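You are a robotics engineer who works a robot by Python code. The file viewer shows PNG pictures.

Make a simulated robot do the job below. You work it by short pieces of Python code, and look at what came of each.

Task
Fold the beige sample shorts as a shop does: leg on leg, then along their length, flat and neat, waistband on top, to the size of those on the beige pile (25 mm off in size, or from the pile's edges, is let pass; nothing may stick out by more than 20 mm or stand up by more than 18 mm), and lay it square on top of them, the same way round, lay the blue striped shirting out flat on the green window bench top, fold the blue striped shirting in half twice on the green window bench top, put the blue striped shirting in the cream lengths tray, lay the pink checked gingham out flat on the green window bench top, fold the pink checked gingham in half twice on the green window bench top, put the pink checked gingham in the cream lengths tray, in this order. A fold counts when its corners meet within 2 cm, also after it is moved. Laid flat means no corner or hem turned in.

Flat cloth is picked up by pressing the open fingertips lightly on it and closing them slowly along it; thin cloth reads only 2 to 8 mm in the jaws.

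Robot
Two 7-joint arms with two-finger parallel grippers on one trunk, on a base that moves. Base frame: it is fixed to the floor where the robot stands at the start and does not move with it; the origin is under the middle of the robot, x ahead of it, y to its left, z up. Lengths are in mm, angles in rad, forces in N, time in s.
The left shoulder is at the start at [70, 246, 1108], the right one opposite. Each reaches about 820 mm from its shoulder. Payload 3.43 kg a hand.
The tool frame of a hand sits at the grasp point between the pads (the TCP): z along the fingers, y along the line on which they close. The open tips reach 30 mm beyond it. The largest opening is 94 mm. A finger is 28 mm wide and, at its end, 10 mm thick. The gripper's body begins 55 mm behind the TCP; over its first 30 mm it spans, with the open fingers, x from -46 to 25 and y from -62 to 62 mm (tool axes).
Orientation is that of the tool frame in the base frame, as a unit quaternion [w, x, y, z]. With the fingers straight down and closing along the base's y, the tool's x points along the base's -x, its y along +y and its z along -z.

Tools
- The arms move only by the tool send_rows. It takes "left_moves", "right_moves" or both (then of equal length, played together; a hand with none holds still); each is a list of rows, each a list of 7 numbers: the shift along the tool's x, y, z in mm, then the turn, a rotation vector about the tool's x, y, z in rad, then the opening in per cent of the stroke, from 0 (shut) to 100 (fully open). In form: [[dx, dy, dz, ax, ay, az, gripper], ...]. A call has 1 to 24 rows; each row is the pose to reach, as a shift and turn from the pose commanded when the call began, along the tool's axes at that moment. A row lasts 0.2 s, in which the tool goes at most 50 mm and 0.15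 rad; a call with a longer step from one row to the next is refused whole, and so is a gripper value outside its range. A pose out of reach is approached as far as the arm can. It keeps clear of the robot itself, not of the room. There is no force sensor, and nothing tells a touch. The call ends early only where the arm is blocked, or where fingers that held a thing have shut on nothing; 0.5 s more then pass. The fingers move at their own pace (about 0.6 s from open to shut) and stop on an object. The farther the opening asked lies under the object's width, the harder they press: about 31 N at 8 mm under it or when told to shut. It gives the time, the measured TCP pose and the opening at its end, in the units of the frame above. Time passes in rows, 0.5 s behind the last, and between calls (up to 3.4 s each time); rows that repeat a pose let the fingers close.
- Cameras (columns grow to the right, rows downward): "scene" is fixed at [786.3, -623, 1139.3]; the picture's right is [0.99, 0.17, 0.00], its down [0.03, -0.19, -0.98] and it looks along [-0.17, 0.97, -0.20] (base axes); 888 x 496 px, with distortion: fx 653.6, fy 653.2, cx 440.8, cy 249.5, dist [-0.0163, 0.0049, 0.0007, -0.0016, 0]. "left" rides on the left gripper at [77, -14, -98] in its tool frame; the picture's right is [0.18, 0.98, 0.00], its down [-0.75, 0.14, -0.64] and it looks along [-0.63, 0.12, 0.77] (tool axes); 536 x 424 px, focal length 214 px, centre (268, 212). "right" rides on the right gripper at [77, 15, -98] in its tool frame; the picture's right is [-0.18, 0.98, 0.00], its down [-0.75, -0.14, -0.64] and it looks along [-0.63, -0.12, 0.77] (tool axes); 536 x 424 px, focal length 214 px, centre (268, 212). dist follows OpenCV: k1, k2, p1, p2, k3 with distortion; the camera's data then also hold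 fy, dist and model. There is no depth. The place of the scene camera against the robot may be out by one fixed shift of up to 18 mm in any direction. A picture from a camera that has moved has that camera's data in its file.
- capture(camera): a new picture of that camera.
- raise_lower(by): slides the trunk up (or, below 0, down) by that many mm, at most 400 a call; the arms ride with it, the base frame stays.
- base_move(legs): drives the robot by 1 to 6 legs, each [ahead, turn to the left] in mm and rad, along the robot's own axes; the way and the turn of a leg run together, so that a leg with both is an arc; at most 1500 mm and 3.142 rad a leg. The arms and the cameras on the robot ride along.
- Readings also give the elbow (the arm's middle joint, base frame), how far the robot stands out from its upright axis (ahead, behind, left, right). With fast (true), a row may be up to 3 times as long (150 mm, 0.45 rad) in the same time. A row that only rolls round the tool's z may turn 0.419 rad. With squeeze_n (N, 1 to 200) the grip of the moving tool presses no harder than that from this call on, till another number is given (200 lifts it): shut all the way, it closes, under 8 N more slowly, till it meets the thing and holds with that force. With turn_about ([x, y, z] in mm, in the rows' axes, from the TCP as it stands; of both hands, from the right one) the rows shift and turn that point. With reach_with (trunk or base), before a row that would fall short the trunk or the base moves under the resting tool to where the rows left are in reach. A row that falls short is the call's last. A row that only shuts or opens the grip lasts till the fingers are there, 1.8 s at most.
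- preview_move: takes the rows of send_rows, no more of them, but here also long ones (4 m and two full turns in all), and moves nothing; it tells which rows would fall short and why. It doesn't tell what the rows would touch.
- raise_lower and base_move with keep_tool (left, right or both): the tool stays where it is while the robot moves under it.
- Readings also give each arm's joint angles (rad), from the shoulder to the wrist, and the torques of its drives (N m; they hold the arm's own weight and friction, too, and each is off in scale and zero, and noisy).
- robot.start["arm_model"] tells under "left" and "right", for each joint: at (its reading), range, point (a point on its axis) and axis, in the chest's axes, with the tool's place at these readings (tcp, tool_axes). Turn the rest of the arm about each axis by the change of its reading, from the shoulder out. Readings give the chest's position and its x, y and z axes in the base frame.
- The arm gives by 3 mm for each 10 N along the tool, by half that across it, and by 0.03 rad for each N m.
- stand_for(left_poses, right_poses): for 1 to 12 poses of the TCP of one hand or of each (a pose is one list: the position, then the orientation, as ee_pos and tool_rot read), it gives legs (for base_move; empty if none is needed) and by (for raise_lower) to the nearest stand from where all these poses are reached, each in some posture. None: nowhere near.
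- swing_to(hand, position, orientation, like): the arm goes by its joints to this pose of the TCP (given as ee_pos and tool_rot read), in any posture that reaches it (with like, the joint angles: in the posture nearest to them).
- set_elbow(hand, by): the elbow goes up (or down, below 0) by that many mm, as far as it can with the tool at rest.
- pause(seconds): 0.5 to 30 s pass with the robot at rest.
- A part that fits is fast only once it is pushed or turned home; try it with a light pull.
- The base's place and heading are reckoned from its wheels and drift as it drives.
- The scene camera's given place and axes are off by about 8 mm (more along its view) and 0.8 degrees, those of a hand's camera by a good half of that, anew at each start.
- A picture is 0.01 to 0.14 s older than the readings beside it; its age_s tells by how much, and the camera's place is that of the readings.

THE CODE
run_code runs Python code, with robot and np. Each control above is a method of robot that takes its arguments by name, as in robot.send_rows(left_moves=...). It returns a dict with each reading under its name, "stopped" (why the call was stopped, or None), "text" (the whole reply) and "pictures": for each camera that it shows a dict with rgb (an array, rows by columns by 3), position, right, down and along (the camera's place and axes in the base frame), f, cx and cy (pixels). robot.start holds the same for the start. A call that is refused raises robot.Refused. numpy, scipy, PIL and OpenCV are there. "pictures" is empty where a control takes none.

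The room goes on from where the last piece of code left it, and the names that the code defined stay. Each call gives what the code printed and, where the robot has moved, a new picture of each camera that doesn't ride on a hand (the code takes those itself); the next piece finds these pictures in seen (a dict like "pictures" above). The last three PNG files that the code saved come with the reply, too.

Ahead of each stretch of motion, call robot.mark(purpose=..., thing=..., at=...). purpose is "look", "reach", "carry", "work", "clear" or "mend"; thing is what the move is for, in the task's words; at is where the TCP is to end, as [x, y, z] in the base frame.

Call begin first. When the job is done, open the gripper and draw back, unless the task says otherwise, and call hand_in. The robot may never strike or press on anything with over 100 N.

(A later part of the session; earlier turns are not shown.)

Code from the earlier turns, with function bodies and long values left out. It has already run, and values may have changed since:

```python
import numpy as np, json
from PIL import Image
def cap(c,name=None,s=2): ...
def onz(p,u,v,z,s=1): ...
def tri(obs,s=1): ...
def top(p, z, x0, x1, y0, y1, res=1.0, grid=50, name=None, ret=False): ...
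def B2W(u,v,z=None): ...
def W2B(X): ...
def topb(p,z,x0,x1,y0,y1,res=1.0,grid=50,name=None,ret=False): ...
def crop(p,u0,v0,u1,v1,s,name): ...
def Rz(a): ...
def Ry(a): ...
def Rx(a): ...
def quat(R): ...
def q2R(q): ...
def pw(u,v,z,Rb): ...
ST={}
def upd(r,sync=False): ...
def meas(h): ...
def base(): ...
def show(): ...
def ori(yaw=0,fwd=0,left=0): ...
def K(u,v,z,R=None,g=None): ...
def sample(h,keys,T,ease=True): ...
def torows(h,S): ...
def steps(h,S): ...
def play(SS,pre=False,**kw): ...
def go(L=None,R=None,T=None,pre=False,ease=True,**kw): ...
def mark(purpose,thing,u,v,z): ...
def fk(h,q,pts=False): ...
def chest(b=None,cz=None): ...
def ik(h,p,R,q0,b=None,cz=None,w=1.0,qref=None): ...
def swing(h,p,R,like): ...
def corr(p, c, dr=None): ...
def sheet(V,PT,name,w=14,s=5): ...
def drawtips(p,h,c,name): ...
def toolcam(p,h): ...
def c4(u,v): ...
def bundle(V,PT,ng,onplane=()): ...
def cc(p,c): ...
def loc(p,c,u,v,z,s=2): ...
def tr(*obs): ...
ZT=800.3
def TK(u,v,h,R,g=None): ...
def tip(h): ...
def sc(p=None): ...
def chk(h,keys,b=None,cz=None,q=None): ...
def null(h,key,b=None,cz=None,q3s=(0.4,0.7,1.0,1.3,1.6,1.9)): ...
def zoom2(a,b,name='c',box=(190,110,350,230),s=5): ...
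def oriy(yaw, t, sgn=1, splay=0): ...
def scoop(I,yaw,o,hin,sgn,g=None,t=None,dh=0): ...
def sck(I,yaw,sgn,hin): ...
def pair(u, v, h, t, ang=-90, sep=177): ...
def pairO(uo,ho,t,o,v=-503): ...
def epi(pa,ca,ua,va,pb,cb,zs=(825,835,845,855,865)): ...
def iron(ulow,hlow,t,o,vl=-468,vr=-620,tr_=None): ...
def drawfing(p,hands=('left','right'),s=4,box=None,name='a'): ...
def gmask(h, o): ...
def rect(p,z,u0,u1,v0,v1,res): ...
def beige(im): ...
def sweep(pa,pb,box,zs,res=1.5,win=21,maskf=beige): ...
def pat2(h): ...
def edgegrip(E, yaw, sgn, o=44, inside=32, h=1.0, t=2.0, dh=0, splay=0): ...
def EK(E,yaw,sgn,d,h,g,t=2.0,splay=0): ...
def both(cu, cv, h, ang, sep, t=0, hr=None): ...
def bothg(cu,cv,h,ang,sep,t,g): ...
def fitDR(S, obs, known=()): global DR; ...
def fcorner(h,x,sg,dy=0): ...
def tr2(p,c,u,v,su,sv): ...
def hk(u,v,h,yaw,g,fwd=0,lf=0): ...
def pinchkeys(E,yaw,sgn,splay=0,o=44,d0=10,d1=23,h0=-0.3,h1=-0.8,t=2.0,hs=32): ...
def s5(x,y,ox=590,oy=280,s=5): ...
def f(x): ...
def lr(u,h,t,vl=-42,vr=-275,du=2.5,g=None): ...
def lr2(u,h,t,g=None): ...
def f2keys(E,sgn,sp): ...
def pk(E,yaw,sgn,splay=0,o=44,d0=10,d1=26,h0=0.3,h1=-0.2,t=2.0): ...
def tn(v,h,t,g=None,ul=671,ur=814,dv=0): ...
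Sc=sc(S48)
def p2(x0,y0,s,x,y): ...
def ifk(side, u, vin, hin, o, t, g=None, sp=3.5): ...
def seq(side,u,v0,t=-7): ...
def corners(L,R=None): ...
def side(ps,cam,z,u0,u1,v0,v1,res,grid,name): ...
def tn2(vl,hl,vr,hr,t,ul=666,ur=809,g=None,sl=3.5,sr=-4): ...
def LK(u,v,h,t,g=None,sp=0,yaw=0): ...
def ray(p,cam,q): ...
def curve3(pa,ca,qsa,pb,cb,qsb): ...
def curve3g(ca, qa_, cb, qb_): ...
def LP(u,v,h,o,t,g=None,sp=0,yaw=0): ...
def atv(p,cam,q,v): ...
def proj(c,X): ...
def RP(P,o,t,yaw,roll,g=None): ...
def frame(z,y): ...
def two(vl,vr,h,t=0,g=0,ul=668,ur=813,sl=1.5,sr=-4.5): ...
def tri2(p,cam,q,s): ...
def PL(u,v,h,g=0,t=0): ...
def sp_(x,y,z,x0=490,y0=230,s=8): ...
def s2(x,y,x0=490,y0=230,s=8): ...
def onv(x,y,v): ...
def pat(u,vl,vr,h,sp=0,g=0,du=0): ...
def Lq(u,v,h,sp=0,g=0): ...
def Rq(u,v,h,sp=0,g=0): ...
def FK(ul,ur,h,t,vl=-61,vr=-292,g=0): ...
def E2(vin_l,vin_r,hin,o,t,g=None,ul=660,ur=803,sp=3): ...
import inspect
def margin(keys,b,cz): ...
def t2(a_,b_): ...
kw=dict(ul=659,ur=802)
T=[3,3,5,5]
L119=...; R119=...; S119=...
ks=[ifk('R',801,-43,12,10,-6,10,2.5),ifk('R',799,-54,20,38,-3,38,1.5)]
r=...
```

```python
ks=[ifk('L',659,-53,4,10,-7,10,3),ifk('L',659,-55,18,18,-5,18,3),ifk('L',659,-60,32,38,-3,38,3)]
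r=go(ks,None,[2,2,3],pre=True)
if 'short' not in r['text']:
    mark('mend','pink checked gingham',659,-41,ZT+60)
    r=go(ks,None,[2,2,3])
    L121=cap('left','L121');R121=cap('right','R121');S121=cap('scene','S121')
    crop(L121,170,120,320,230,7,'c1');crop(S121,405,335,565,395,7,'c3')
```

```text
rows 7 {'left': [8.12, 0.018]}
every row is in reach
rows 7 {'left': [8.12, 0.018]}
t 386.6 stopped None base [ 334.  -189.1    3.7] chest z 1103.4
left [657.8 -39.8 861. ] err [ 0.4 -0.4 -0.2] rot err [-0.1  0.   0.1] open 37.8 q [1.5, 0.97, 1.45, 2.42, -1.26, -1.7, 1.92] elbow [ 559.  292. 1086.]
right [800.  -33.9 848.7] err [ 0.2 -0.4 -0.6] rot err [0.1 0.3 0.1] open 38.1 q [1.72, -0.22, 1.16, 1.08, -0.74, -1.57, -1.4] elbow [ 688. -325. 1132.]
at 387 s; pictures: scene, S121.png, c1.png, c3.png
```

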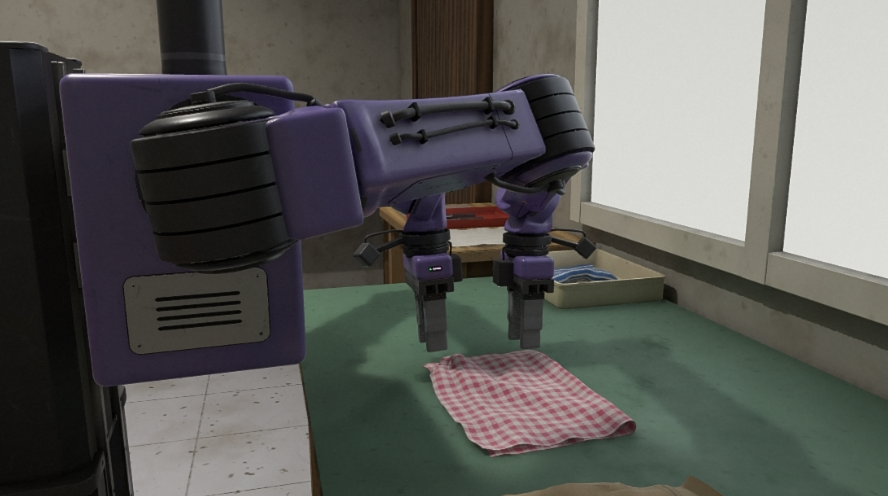

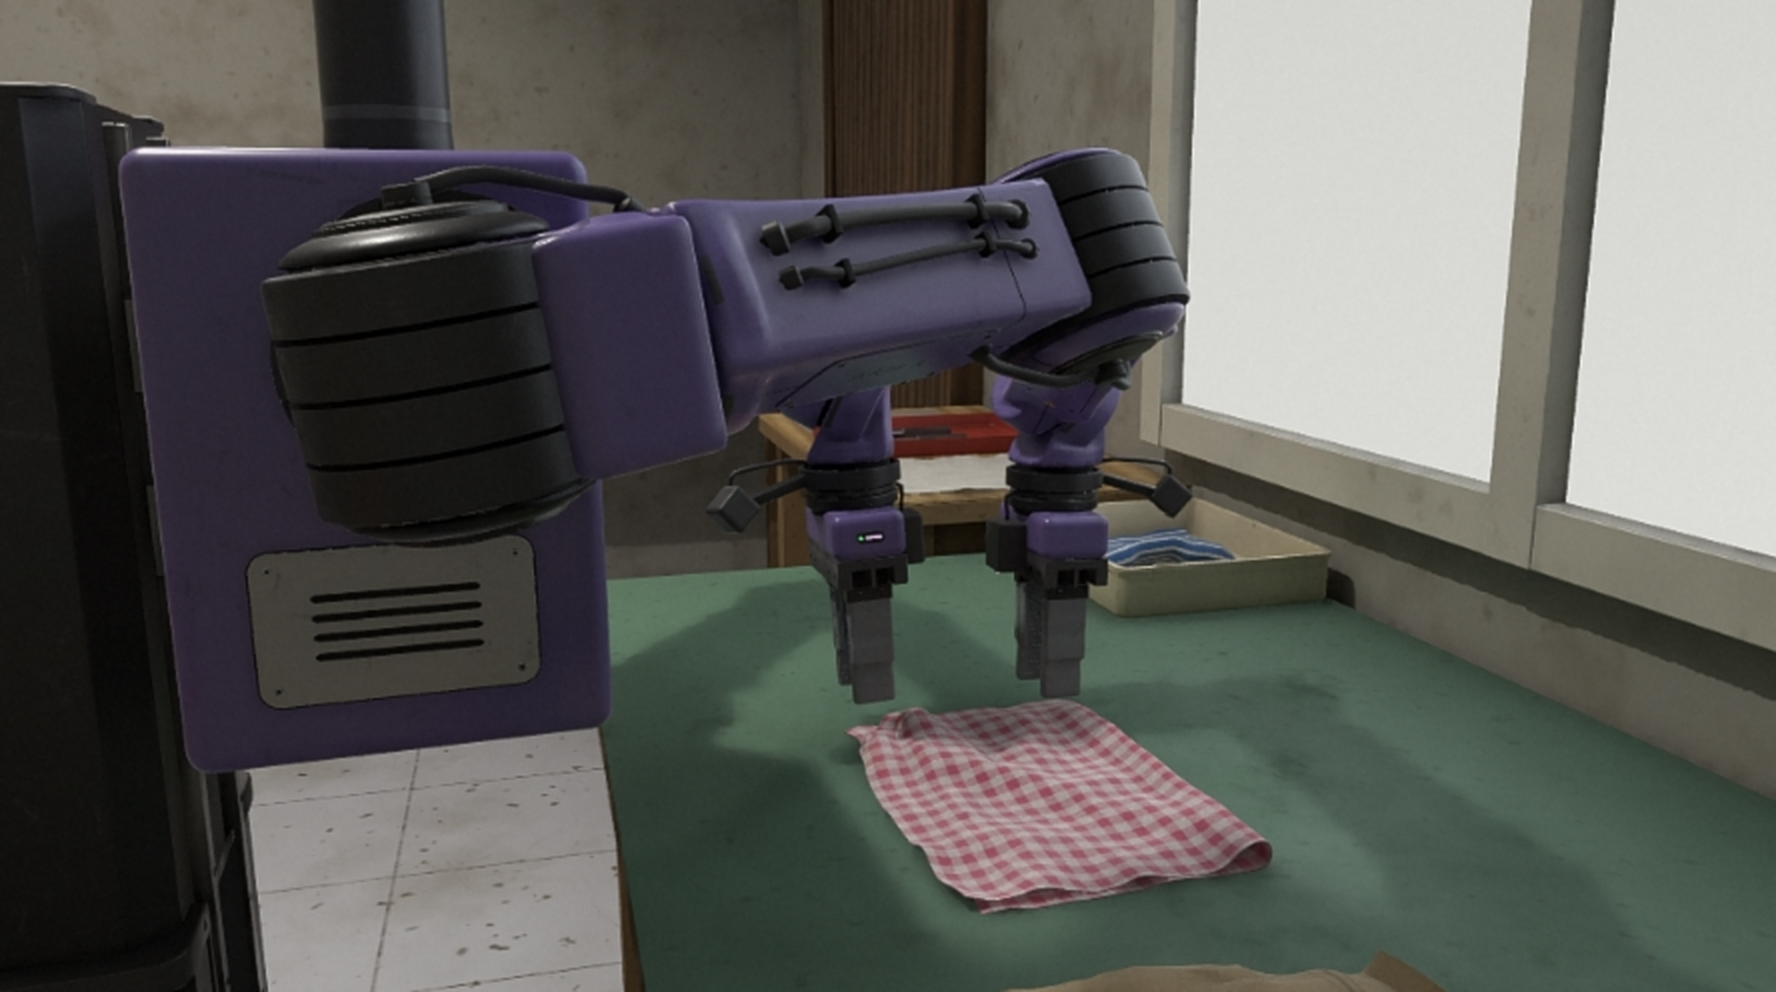

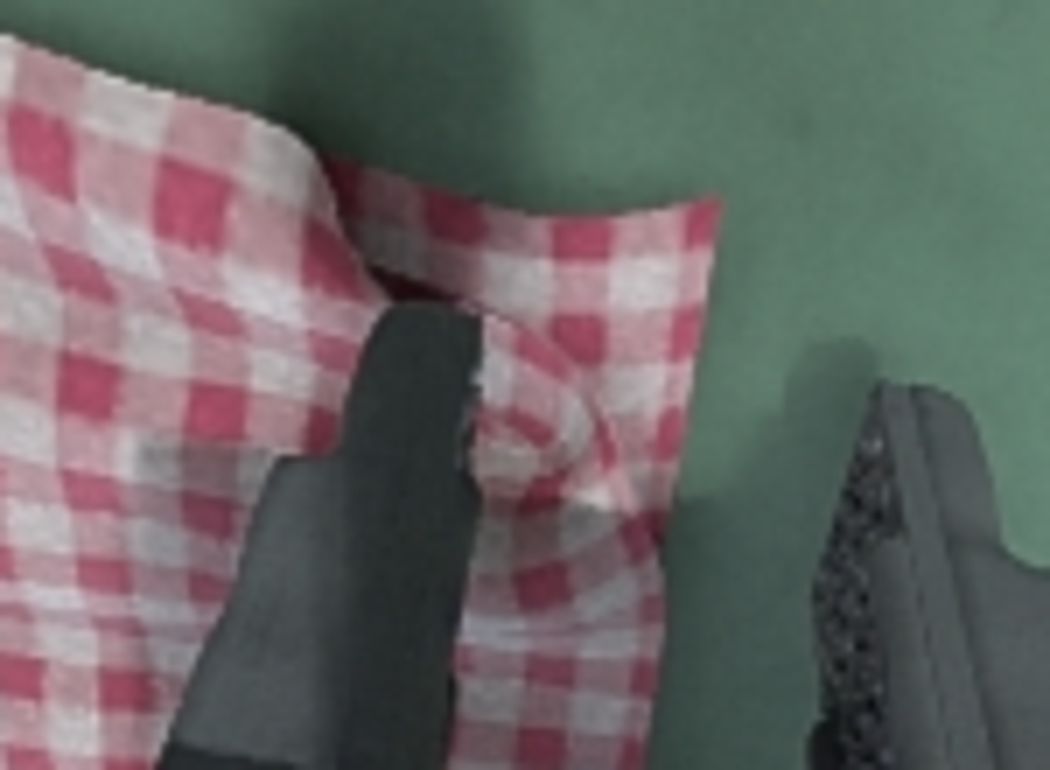

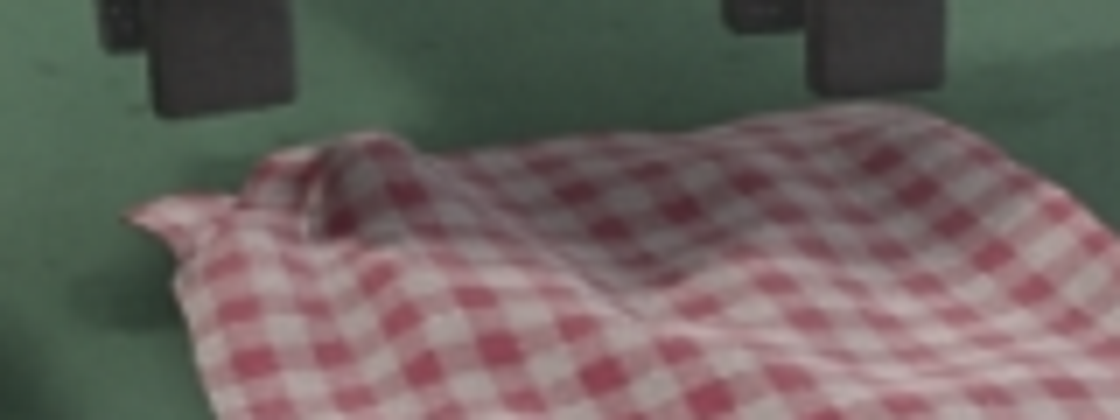

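```python
crop(L121,215,140,285,220,14,'c1');crop(R121,270,220,360,275,12,'c2');crop(S121,420,345,480,385,20,'c3')
print('NL',tr2(L121,'left',*p2(170,120,7,721,197),420+ (120/7+405-420)-.5,335+215/7-.5))
for q in [(721,197),(640,515),(665,545),(590,400),(480,305),(390,300),(320,150),(660,630)]:
    print(q,loc(L121,'left',*p2(170,120,7,*q),ZT+3),loc(L121,'left',*p2(170,120,7,*q),ZT+15))
```

```text
NL (array([640.6, -40.6, 803. ]), [1.8, 1.8])
(721, 197) [642.5 -40.6 803.3] [636.7 -41.2 815.3]
(640, 515) [687.7 -42.  803.3] [678.4 -42.5 815.3]
(665, 545) [691.8 -38.  803.3] [682.2 -38.8 815.3]
(590, 400) [671.8 -50.9 803.3] [663.7 -50.7 815.3]
(480, 305) [661.7 -65.4 803.3] [654.5 -64.1 815.3]
(390, 300) [663.5 -75.8 803.3] [656.1 -73.7 815.3]
(320, 150) [646.7 -84.4 803.3] [640.6 -81.6 815.3]
(660, 630) [706.7 -36.  803.3] [696.  -37.  815.3]
at 387 s; pictures: c1.png, c2.png, c3.png
```

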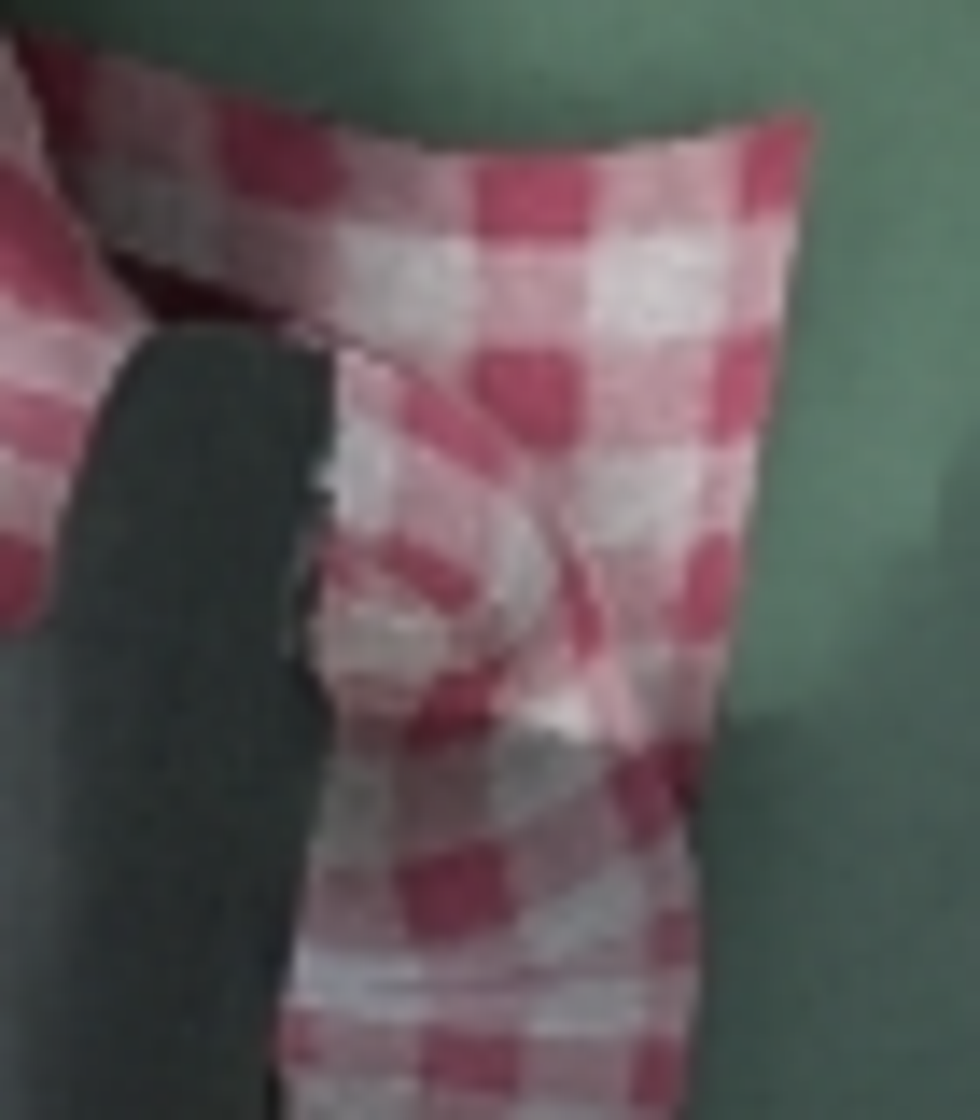

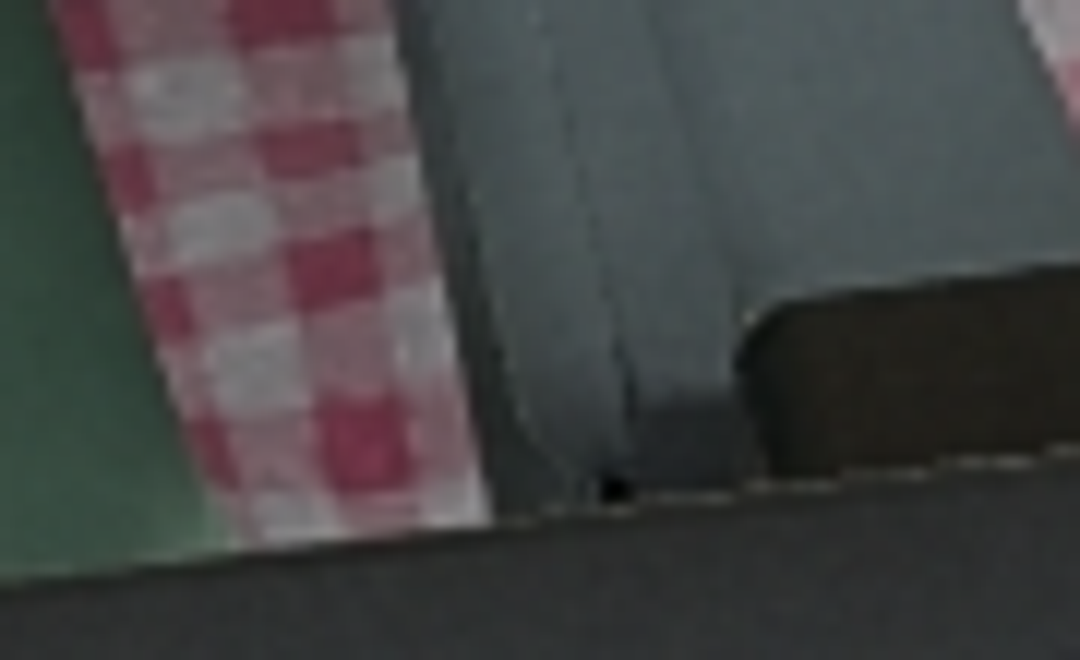

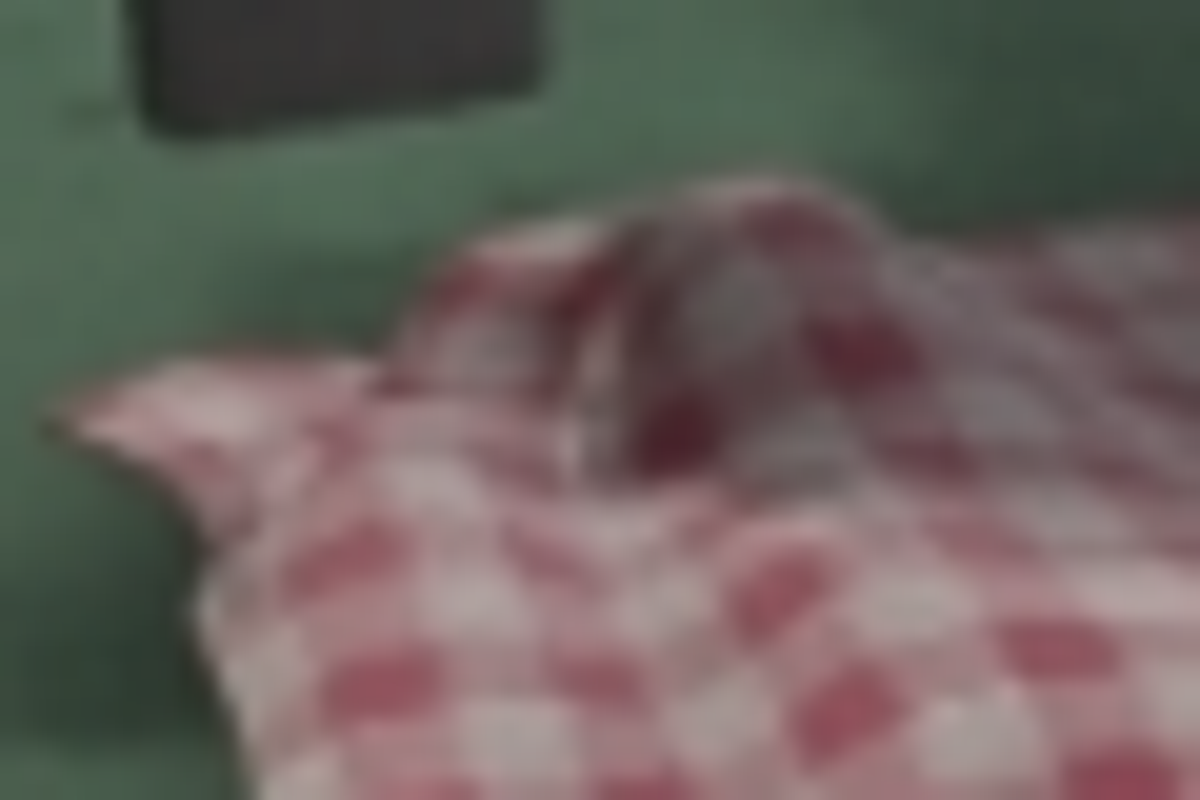

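```python
for q in [(510,298),(520,345),(545,420),(565,480),(583,525)]: print(q,loc(R121,'right',*q,ZT+4),loc(R121,'right',*q,ZT+10))
vin=-47.5;ur=797
kr=[ifk('R',ur,vin,7,36,-3,36,1.5),ifk('R',ur,vin,1.0,36,-3,36,1.5),ifk('R',ur,vin,1.0,18,-4.9,18,1.5),ifk('R',ur,vin,1.6,3,-7,0,1.5)]
kl=[TK(662,-46,36,oriy(14,0,1,4),40),TK(666,-52,38,oriy(28,0,1,5),42),TK(669,-56,38,oriy(40,0,1,6),44),TK(669,-56,38,oriy(40,0,1,6),44)]
T=[3,3,5,5]
r=go(kl,kr,T,pre=True)
```

```text
(510, 298) [813.4 -29.2 804.3] [816.1 -29.7 810.3]
(520, 345) [796.  -28.8 804.3] [799.5 -29.4 810.3]
(545, 420) [760.4 -31.6 804.3] [765.5 -32.  810.3]
(565, 480) [722.7 -34.5 804.3] [729.6 -34.8 810.3]
(583, 525) [686.1 -38.8 804.3] [694.7 -38.9 810.3]
rows 16 {'left': [3.363, 0.091], 'right': [5.662, 0.009]}
every row is in reach
at 387 s; pictures: scene
```

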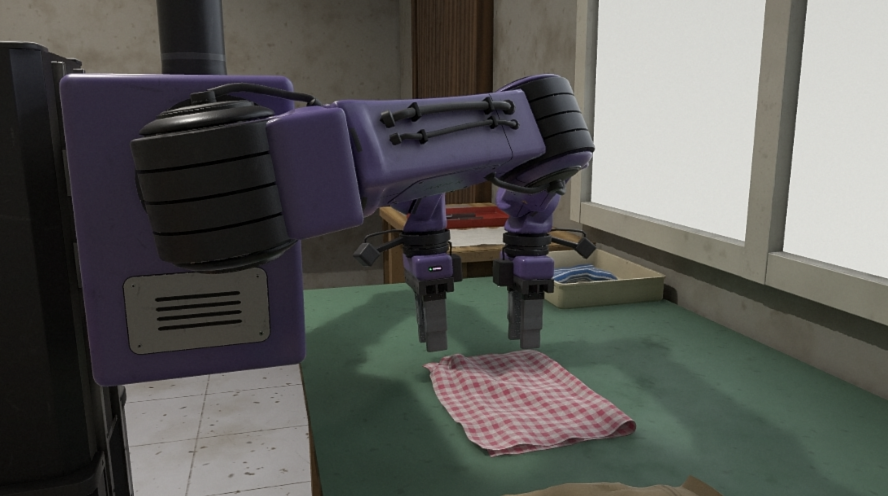

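```python
mark('mend','pink checked gingham',797,-46,ZT+32)
r=go(kl,kr,T)
L122=cap('left','L122');R122=cap('right','R122');S122=cap('scene','S122')
```

```text
rows 16 {'left': [3.363, 0.091], 'right': [5.662, 0.009]}
t 390.3 stopped None base [ 334.  -189.1    3.7] chest z 1103.4
left [666.5 -57.7 867.9] err [-0.1  0.3 -0.2] rot err [-0.2 -0.   0.2] open 43.7 q [1.65, 0.78, 1.34, 2.35, -1.2, -1.76, 2.76] elbow [ 600.  257. 1115.]
right [797.4 -41.3 834.7] err [-0.4  1.   3.2] rot err [0.3 0.2 0.2] open 6.5 q [1.69, -0.25, 1.13, 1.05, -0.74, -1.62, -1.38] elbow [ 685. -317. 1124.]
at 390 s; pictures: scene, L122.png, R122.png, S122.png
```

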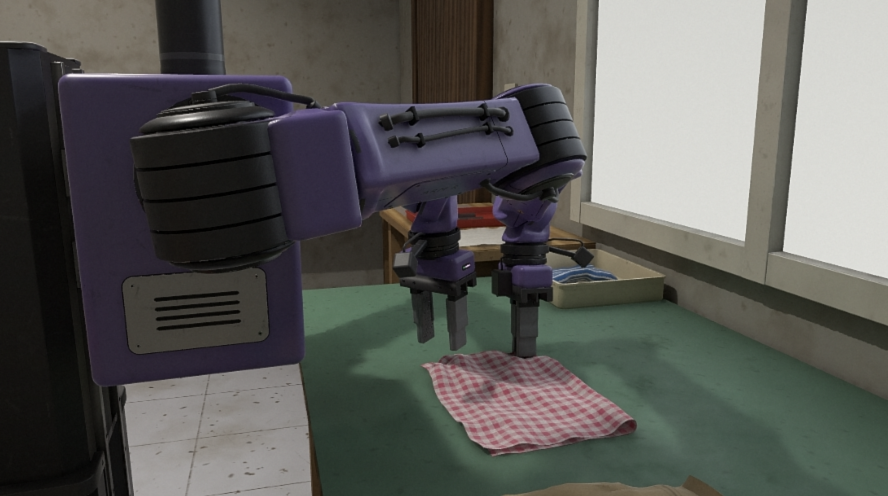

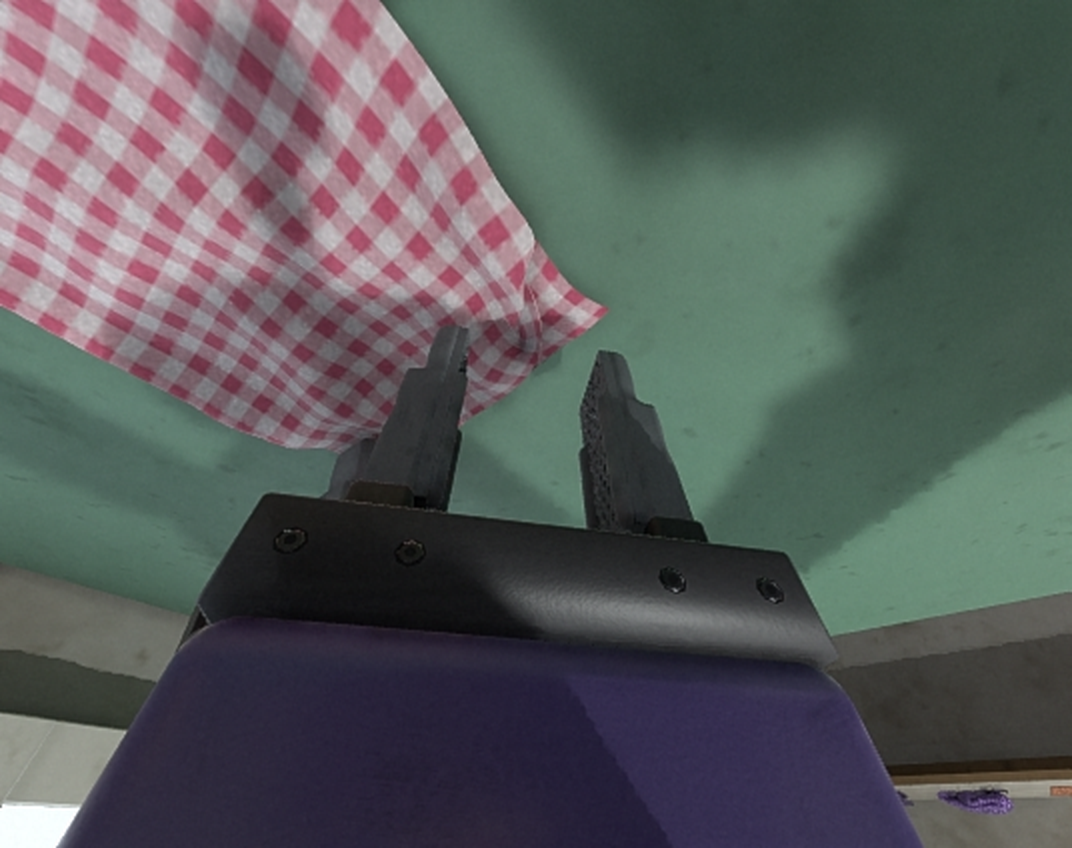

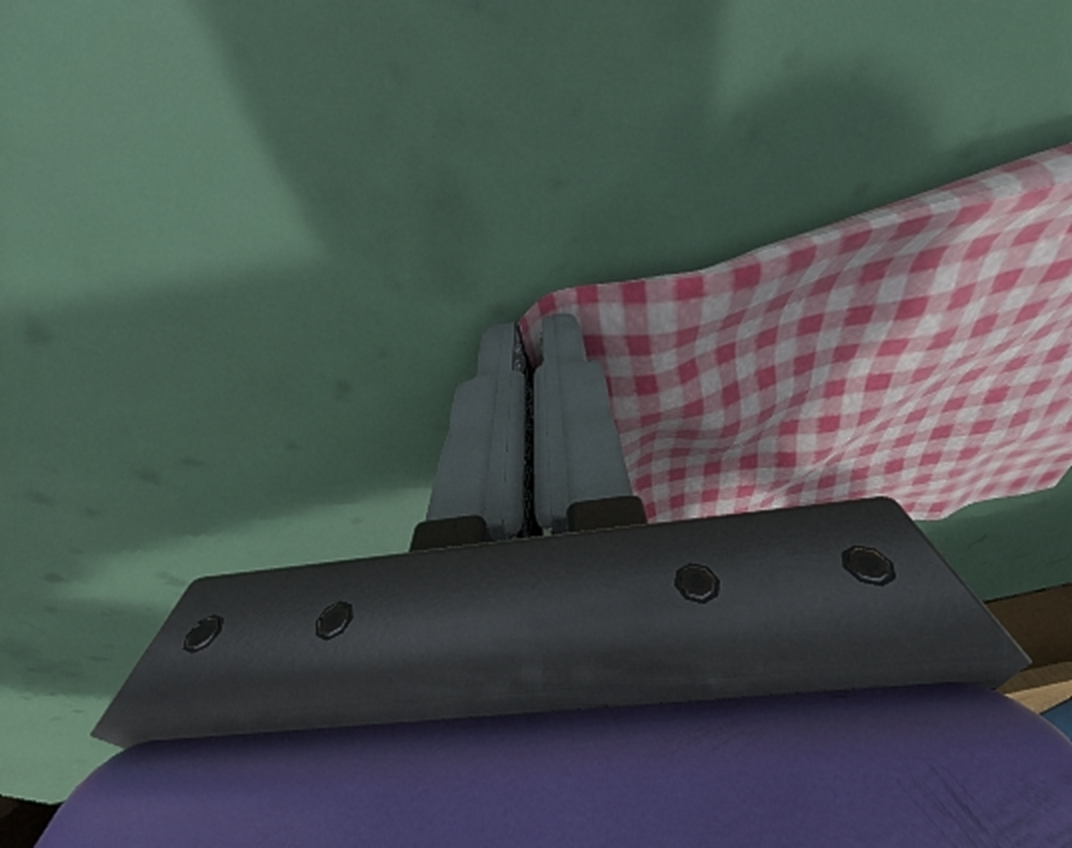

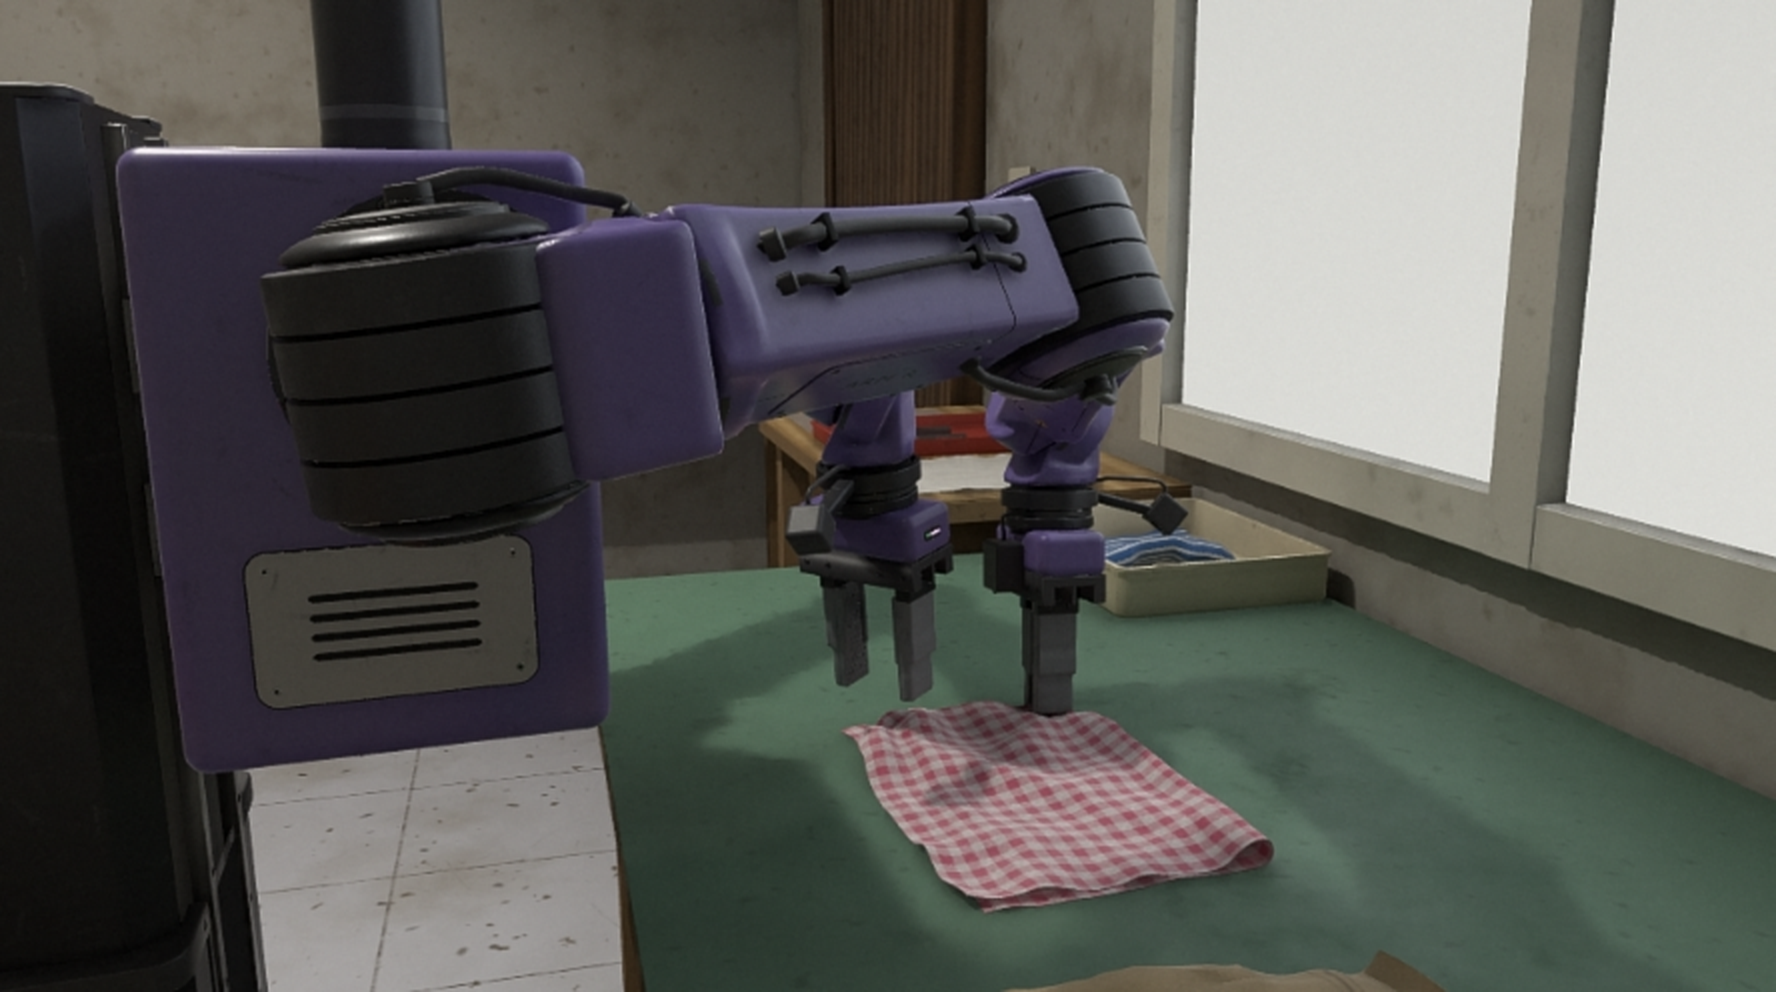

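```python
crop(L122,220,105,310,205,10,'c1');crop(R122,235,135,325,205,11,'c2');crop(S122,415,340,500,385,14,'c3')
```

```text
at 390 s; pictures: c1.png, c2.png, c3.png
```

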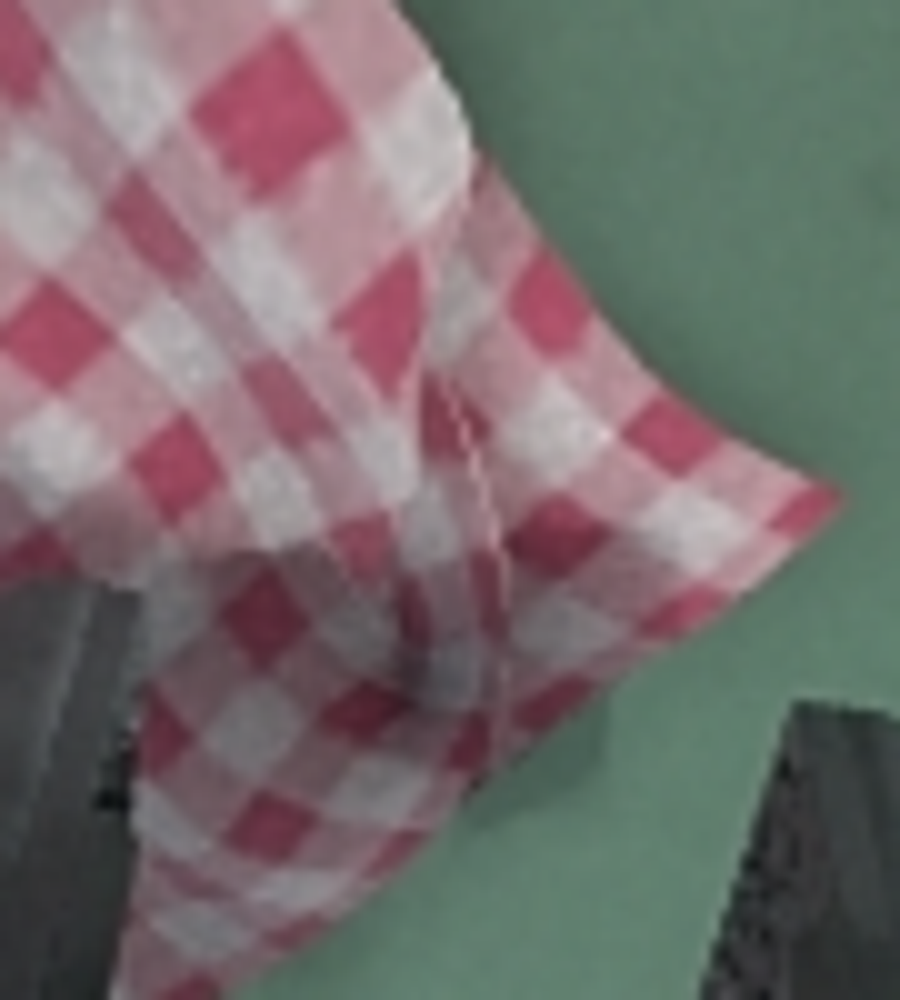

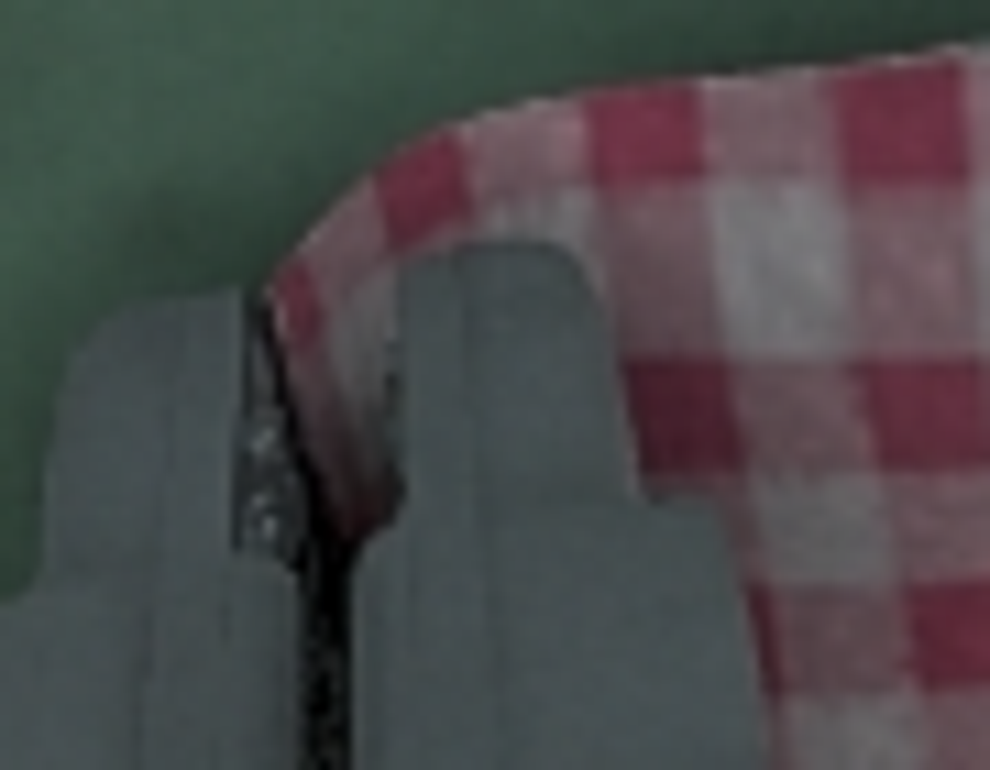

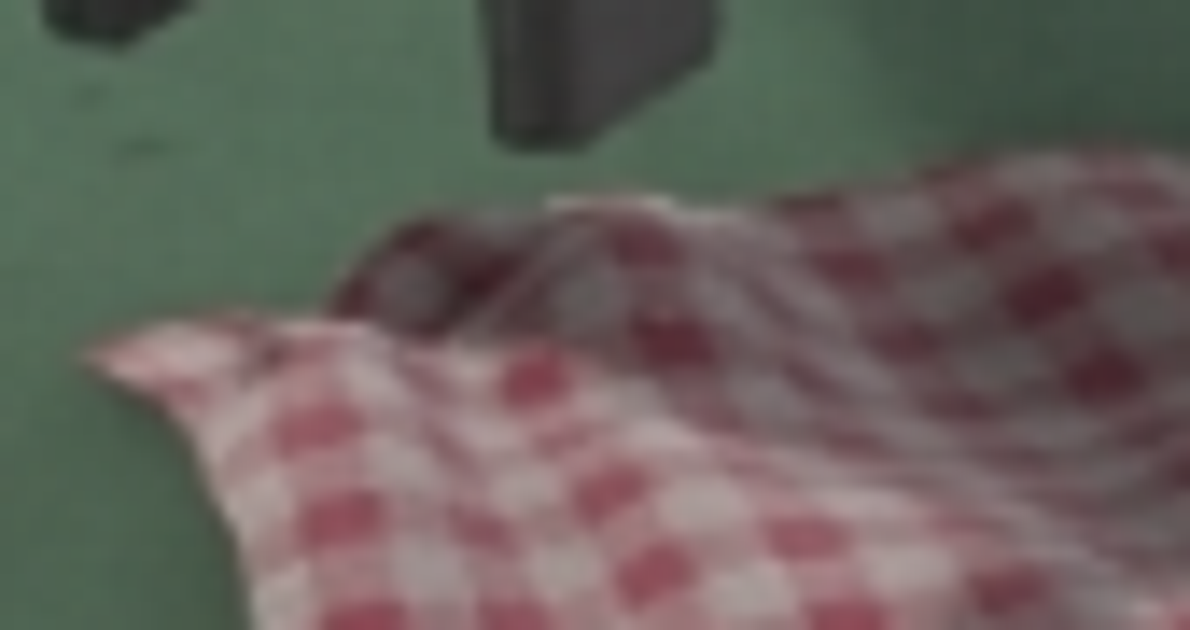

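```python
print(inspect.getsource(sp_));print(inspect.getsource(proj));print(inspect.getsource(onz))
from PIL import ImageDraw
S122b=robot.capture(camera='scene')['pictures']['scene']
acc=np.mean([robot.capture(camera='scene')['pictures']['scene']['rgb'].astype(float) for i in range(6)],0)
accL=np.mean([robot.capture(camera='left')['pictures']['left']['rgb'].astype(float) for i in range(6)],0)
def enh(a,x0,y0,x1,y1,s,gam=0.8):
    c=a[y0:y1,x0:x1];c=(c-c.min())/(np.percentile(c,99.7)-c.min());c=(np.clip(c,0,1)**gam*255).astype(np.uint8)
    im=Image.fromarray(c);return im.resize((im.width*s,im.height*s),Image.LANCZOS)
enh(acc,415,340,480,385,18).save('c3.png');enh(accL,240,115,310,195,13).save('c1.png')
```

```text
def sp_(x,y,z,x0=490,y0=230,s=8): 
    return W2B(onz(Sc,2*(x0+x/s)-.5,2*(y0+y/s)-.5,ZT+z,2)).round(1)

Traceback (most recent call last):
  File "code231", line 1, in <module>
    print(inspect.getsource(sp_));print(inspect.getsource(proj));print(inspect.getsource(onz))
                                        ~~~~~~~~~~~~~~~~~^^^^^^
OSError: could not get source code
at 390 s; pictures: none, as the robot has not moved
```

```python
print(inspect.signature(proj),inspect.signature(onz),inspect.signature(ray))
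from PIL import ImageDraw
acc=np.mean([robot.capture(camera='scene')['pictures']['scene']['rgb'].astype(float) for i in range(5)],0)
rr_=[robot.capture(camera='left') for i in range(5)]
accL=np.mean([x['pictures']['left']['rgb'].astype(float) for x in rr_],0)
print(rr_[-1].get('right_opening'),rr_[-1].get('time'))
def enh(a,x0,y0,x1,y1,s,gam=0.8):
    c=a[y0:y1,x0:x1];c=(c-c.min())/(np.percentile(c,99.7)-c.min());c=(np.clip(c,0,1)**gam*255).astype(np.uint8)
    im=Image.fromarray(c);return im.resize((im.width*s,im.height*s),Image.LANCZOS)
enh(acc,415,340,480,385,18).save('c3.png');enh(accL,240,115,310,195,13).save('c1.png')
X=B2W(642.5,-40.6,ZT+3);print(proj(Sc,X))
```

```text
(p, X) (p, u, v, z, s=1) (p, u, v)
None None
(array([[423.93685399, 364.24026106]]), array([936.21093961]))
at 390 s; pictures: c3.png, c1.png
```

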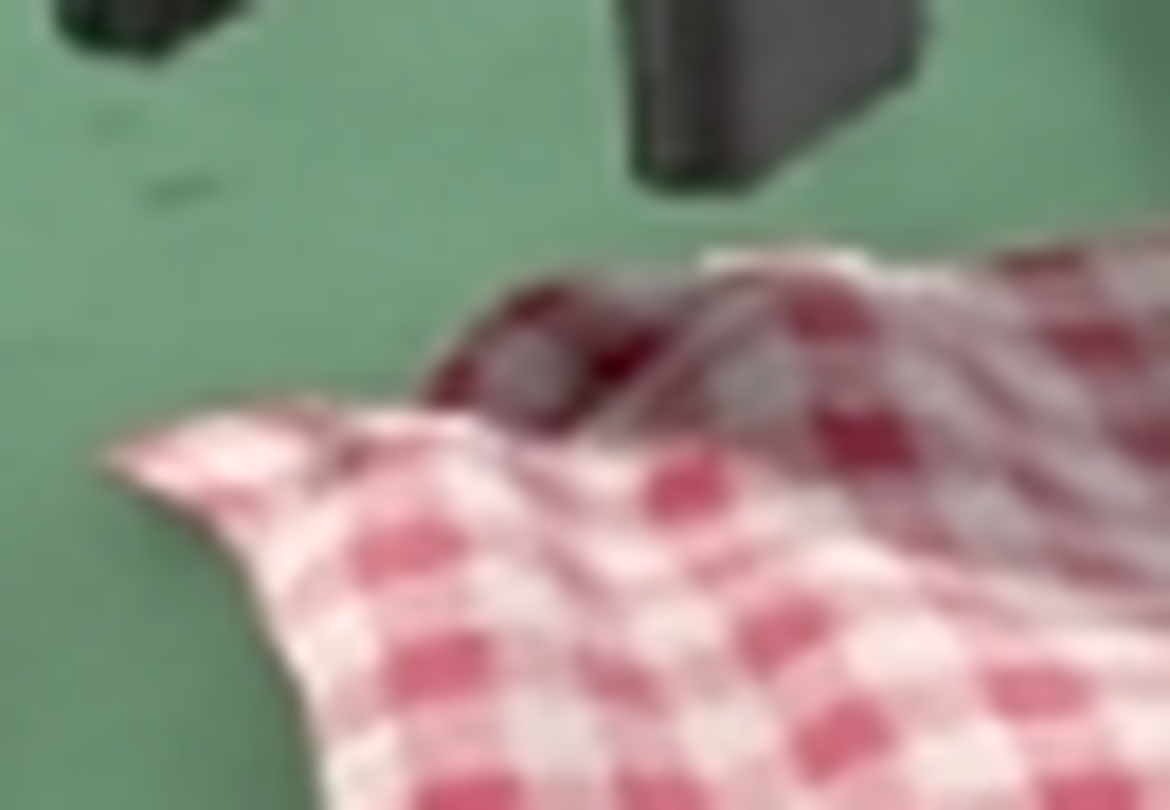

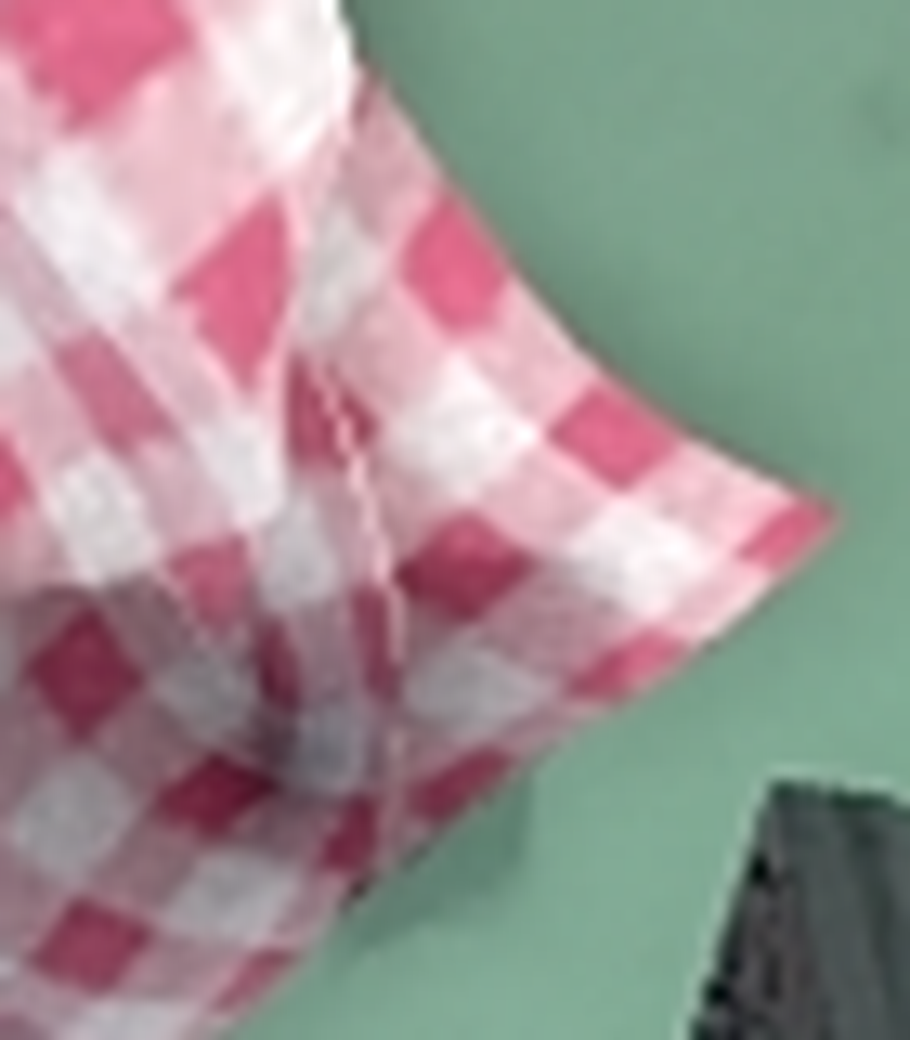

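```python
A=lambda x,y:(L121,'left',*p2(215,140,14,x,y))
Bq=lambda x,y:(L122,'left',*p2(240,115,13,x,y))
for nm,a_,b_ in [('NL',(812,115),(840,515)),('botred2',(535,195),(612,435)),('botred r2c2',(530,395),(465,570)),('bot edge red2',(740,390),(630,670)),('bot edge red3',(708,585),(465,785)),
   ('edge red1',(460,425),(325,405)),('edge red2',(580,605),(380,640)),('edge red3',(645,790),(352,840)),('w1',(360,460),(298,555)),('w2',(520,565),(322,750)),('r2a',(420,570),(275,670)),('r2b',(455,705),(215,795)),('w3',(560,745),(235,895)),('r2c',(455,890),(90,945)),('edge red4',(672,935),(255,980))]:
    print(nm,t2(A(*a_),Bq(*b_)))
# sight lines into the scene
im=enh(acc,415,340,480,385,18);d=ImageDraw.Draw(im)
NLp=proj(Sc,B2W(*loc(L122,'left',*p2(240,115,13,840,515),ZT+3)))[0][0];off=np.array([415+100/18,340+458/18])-NLp;print(off)
for q,col in [((310,360),'red'),((375,520),'blue'),((400,650),'green'),((390,850),'black'),((270,760),'yellow'),((250,520),'cyan'),((350,60),'magenta')]:
    for h in range(0,31,5):
        X=loc(L122,'left',*p2(240,115,13,*q),ZT+h);s=(proj(Sc,B2W(*X))[0][0]+off-[415,340])*18
        d.ellipse([s[0]-5,s[1]-5,s[0]+5,s[1]+5],fill=col);d.text((s[0]+6,s[1]),str(h),fill=col)
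    print(q,col,loc(L122,'left',*p2(240,115,13,*q),ZT+5),loc(L122,'left',*p2(240,115,13,*q),ZT+15))
im.save('c3.png')
```

```text
NL (array([641.4, -40.9,   3.7]), [0.8, 0.8])
botred2 (array([648.8, -55. ,   5.1]), [0.7, 0.7])
botred r2c2 (array([661.2, -53.5,   5.5]), [0.6, 0.6])
bot edge red2 (array([656.9, -41.7,   7.1]), [0.8, 0.8])
bot edge red3 (array([670.8, -41.1,   6.8]), [0.7, 0.7])
edge red1 (array([669.7, -59.5,  -9.2]), [4.1, 4.1])
edge red2 (array([672.4, -49.9,   4.2]), [3.9, 3.9])
edge red3 (array([679.2, -43.7,  12.8]), [3.4, 3.4])
w1 (array([667. , -62.3,   7.9]), [0.1, 0.1])
w2 (array([673.1, -51.6,   8.9]), [1.6, 1.6])
r2a (array([672.6, -57.8,   9.9]), [0.2, 0.2])
r2b (array([680.3, -54.4,  12.4]), [0.4, 0.4])
w3 (array([684.3, -47.4,  11. ]), [1.5, 1.5])
r2c (array([692.6, -52.4,  15.6]), [0.9, 0.9])
edge red4 (array([690.9, -39.6,  13.4]), [2.4, 2.4])
[-2.29897832  0.96122786]
(310, 360) red [659.3 -70.5 805.3] [655.6 -74.3 815.3]
(375, 520) blue [663.  -59.8 805.3] [659.1 -64.3 815.3]
(400, 650) green [667.7 -51.5 805.3] [663.5 -56.5 815.3]
(390, 850) black [678.3 -39.4 805.3] [673.4 -45.2 815.3]
(270, 760) yellow [679.9 -50.2 805.3] [674.9 -55.3 815.3]
(250, 520) cyan [669.1 -64.7 805.3] [664.8 -68.8 815.3]
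(350, 60) magenta [646.1 -82.7 805.3] [643.3 -85.7 815.3]
at 390 s; pictures: c3.png
```

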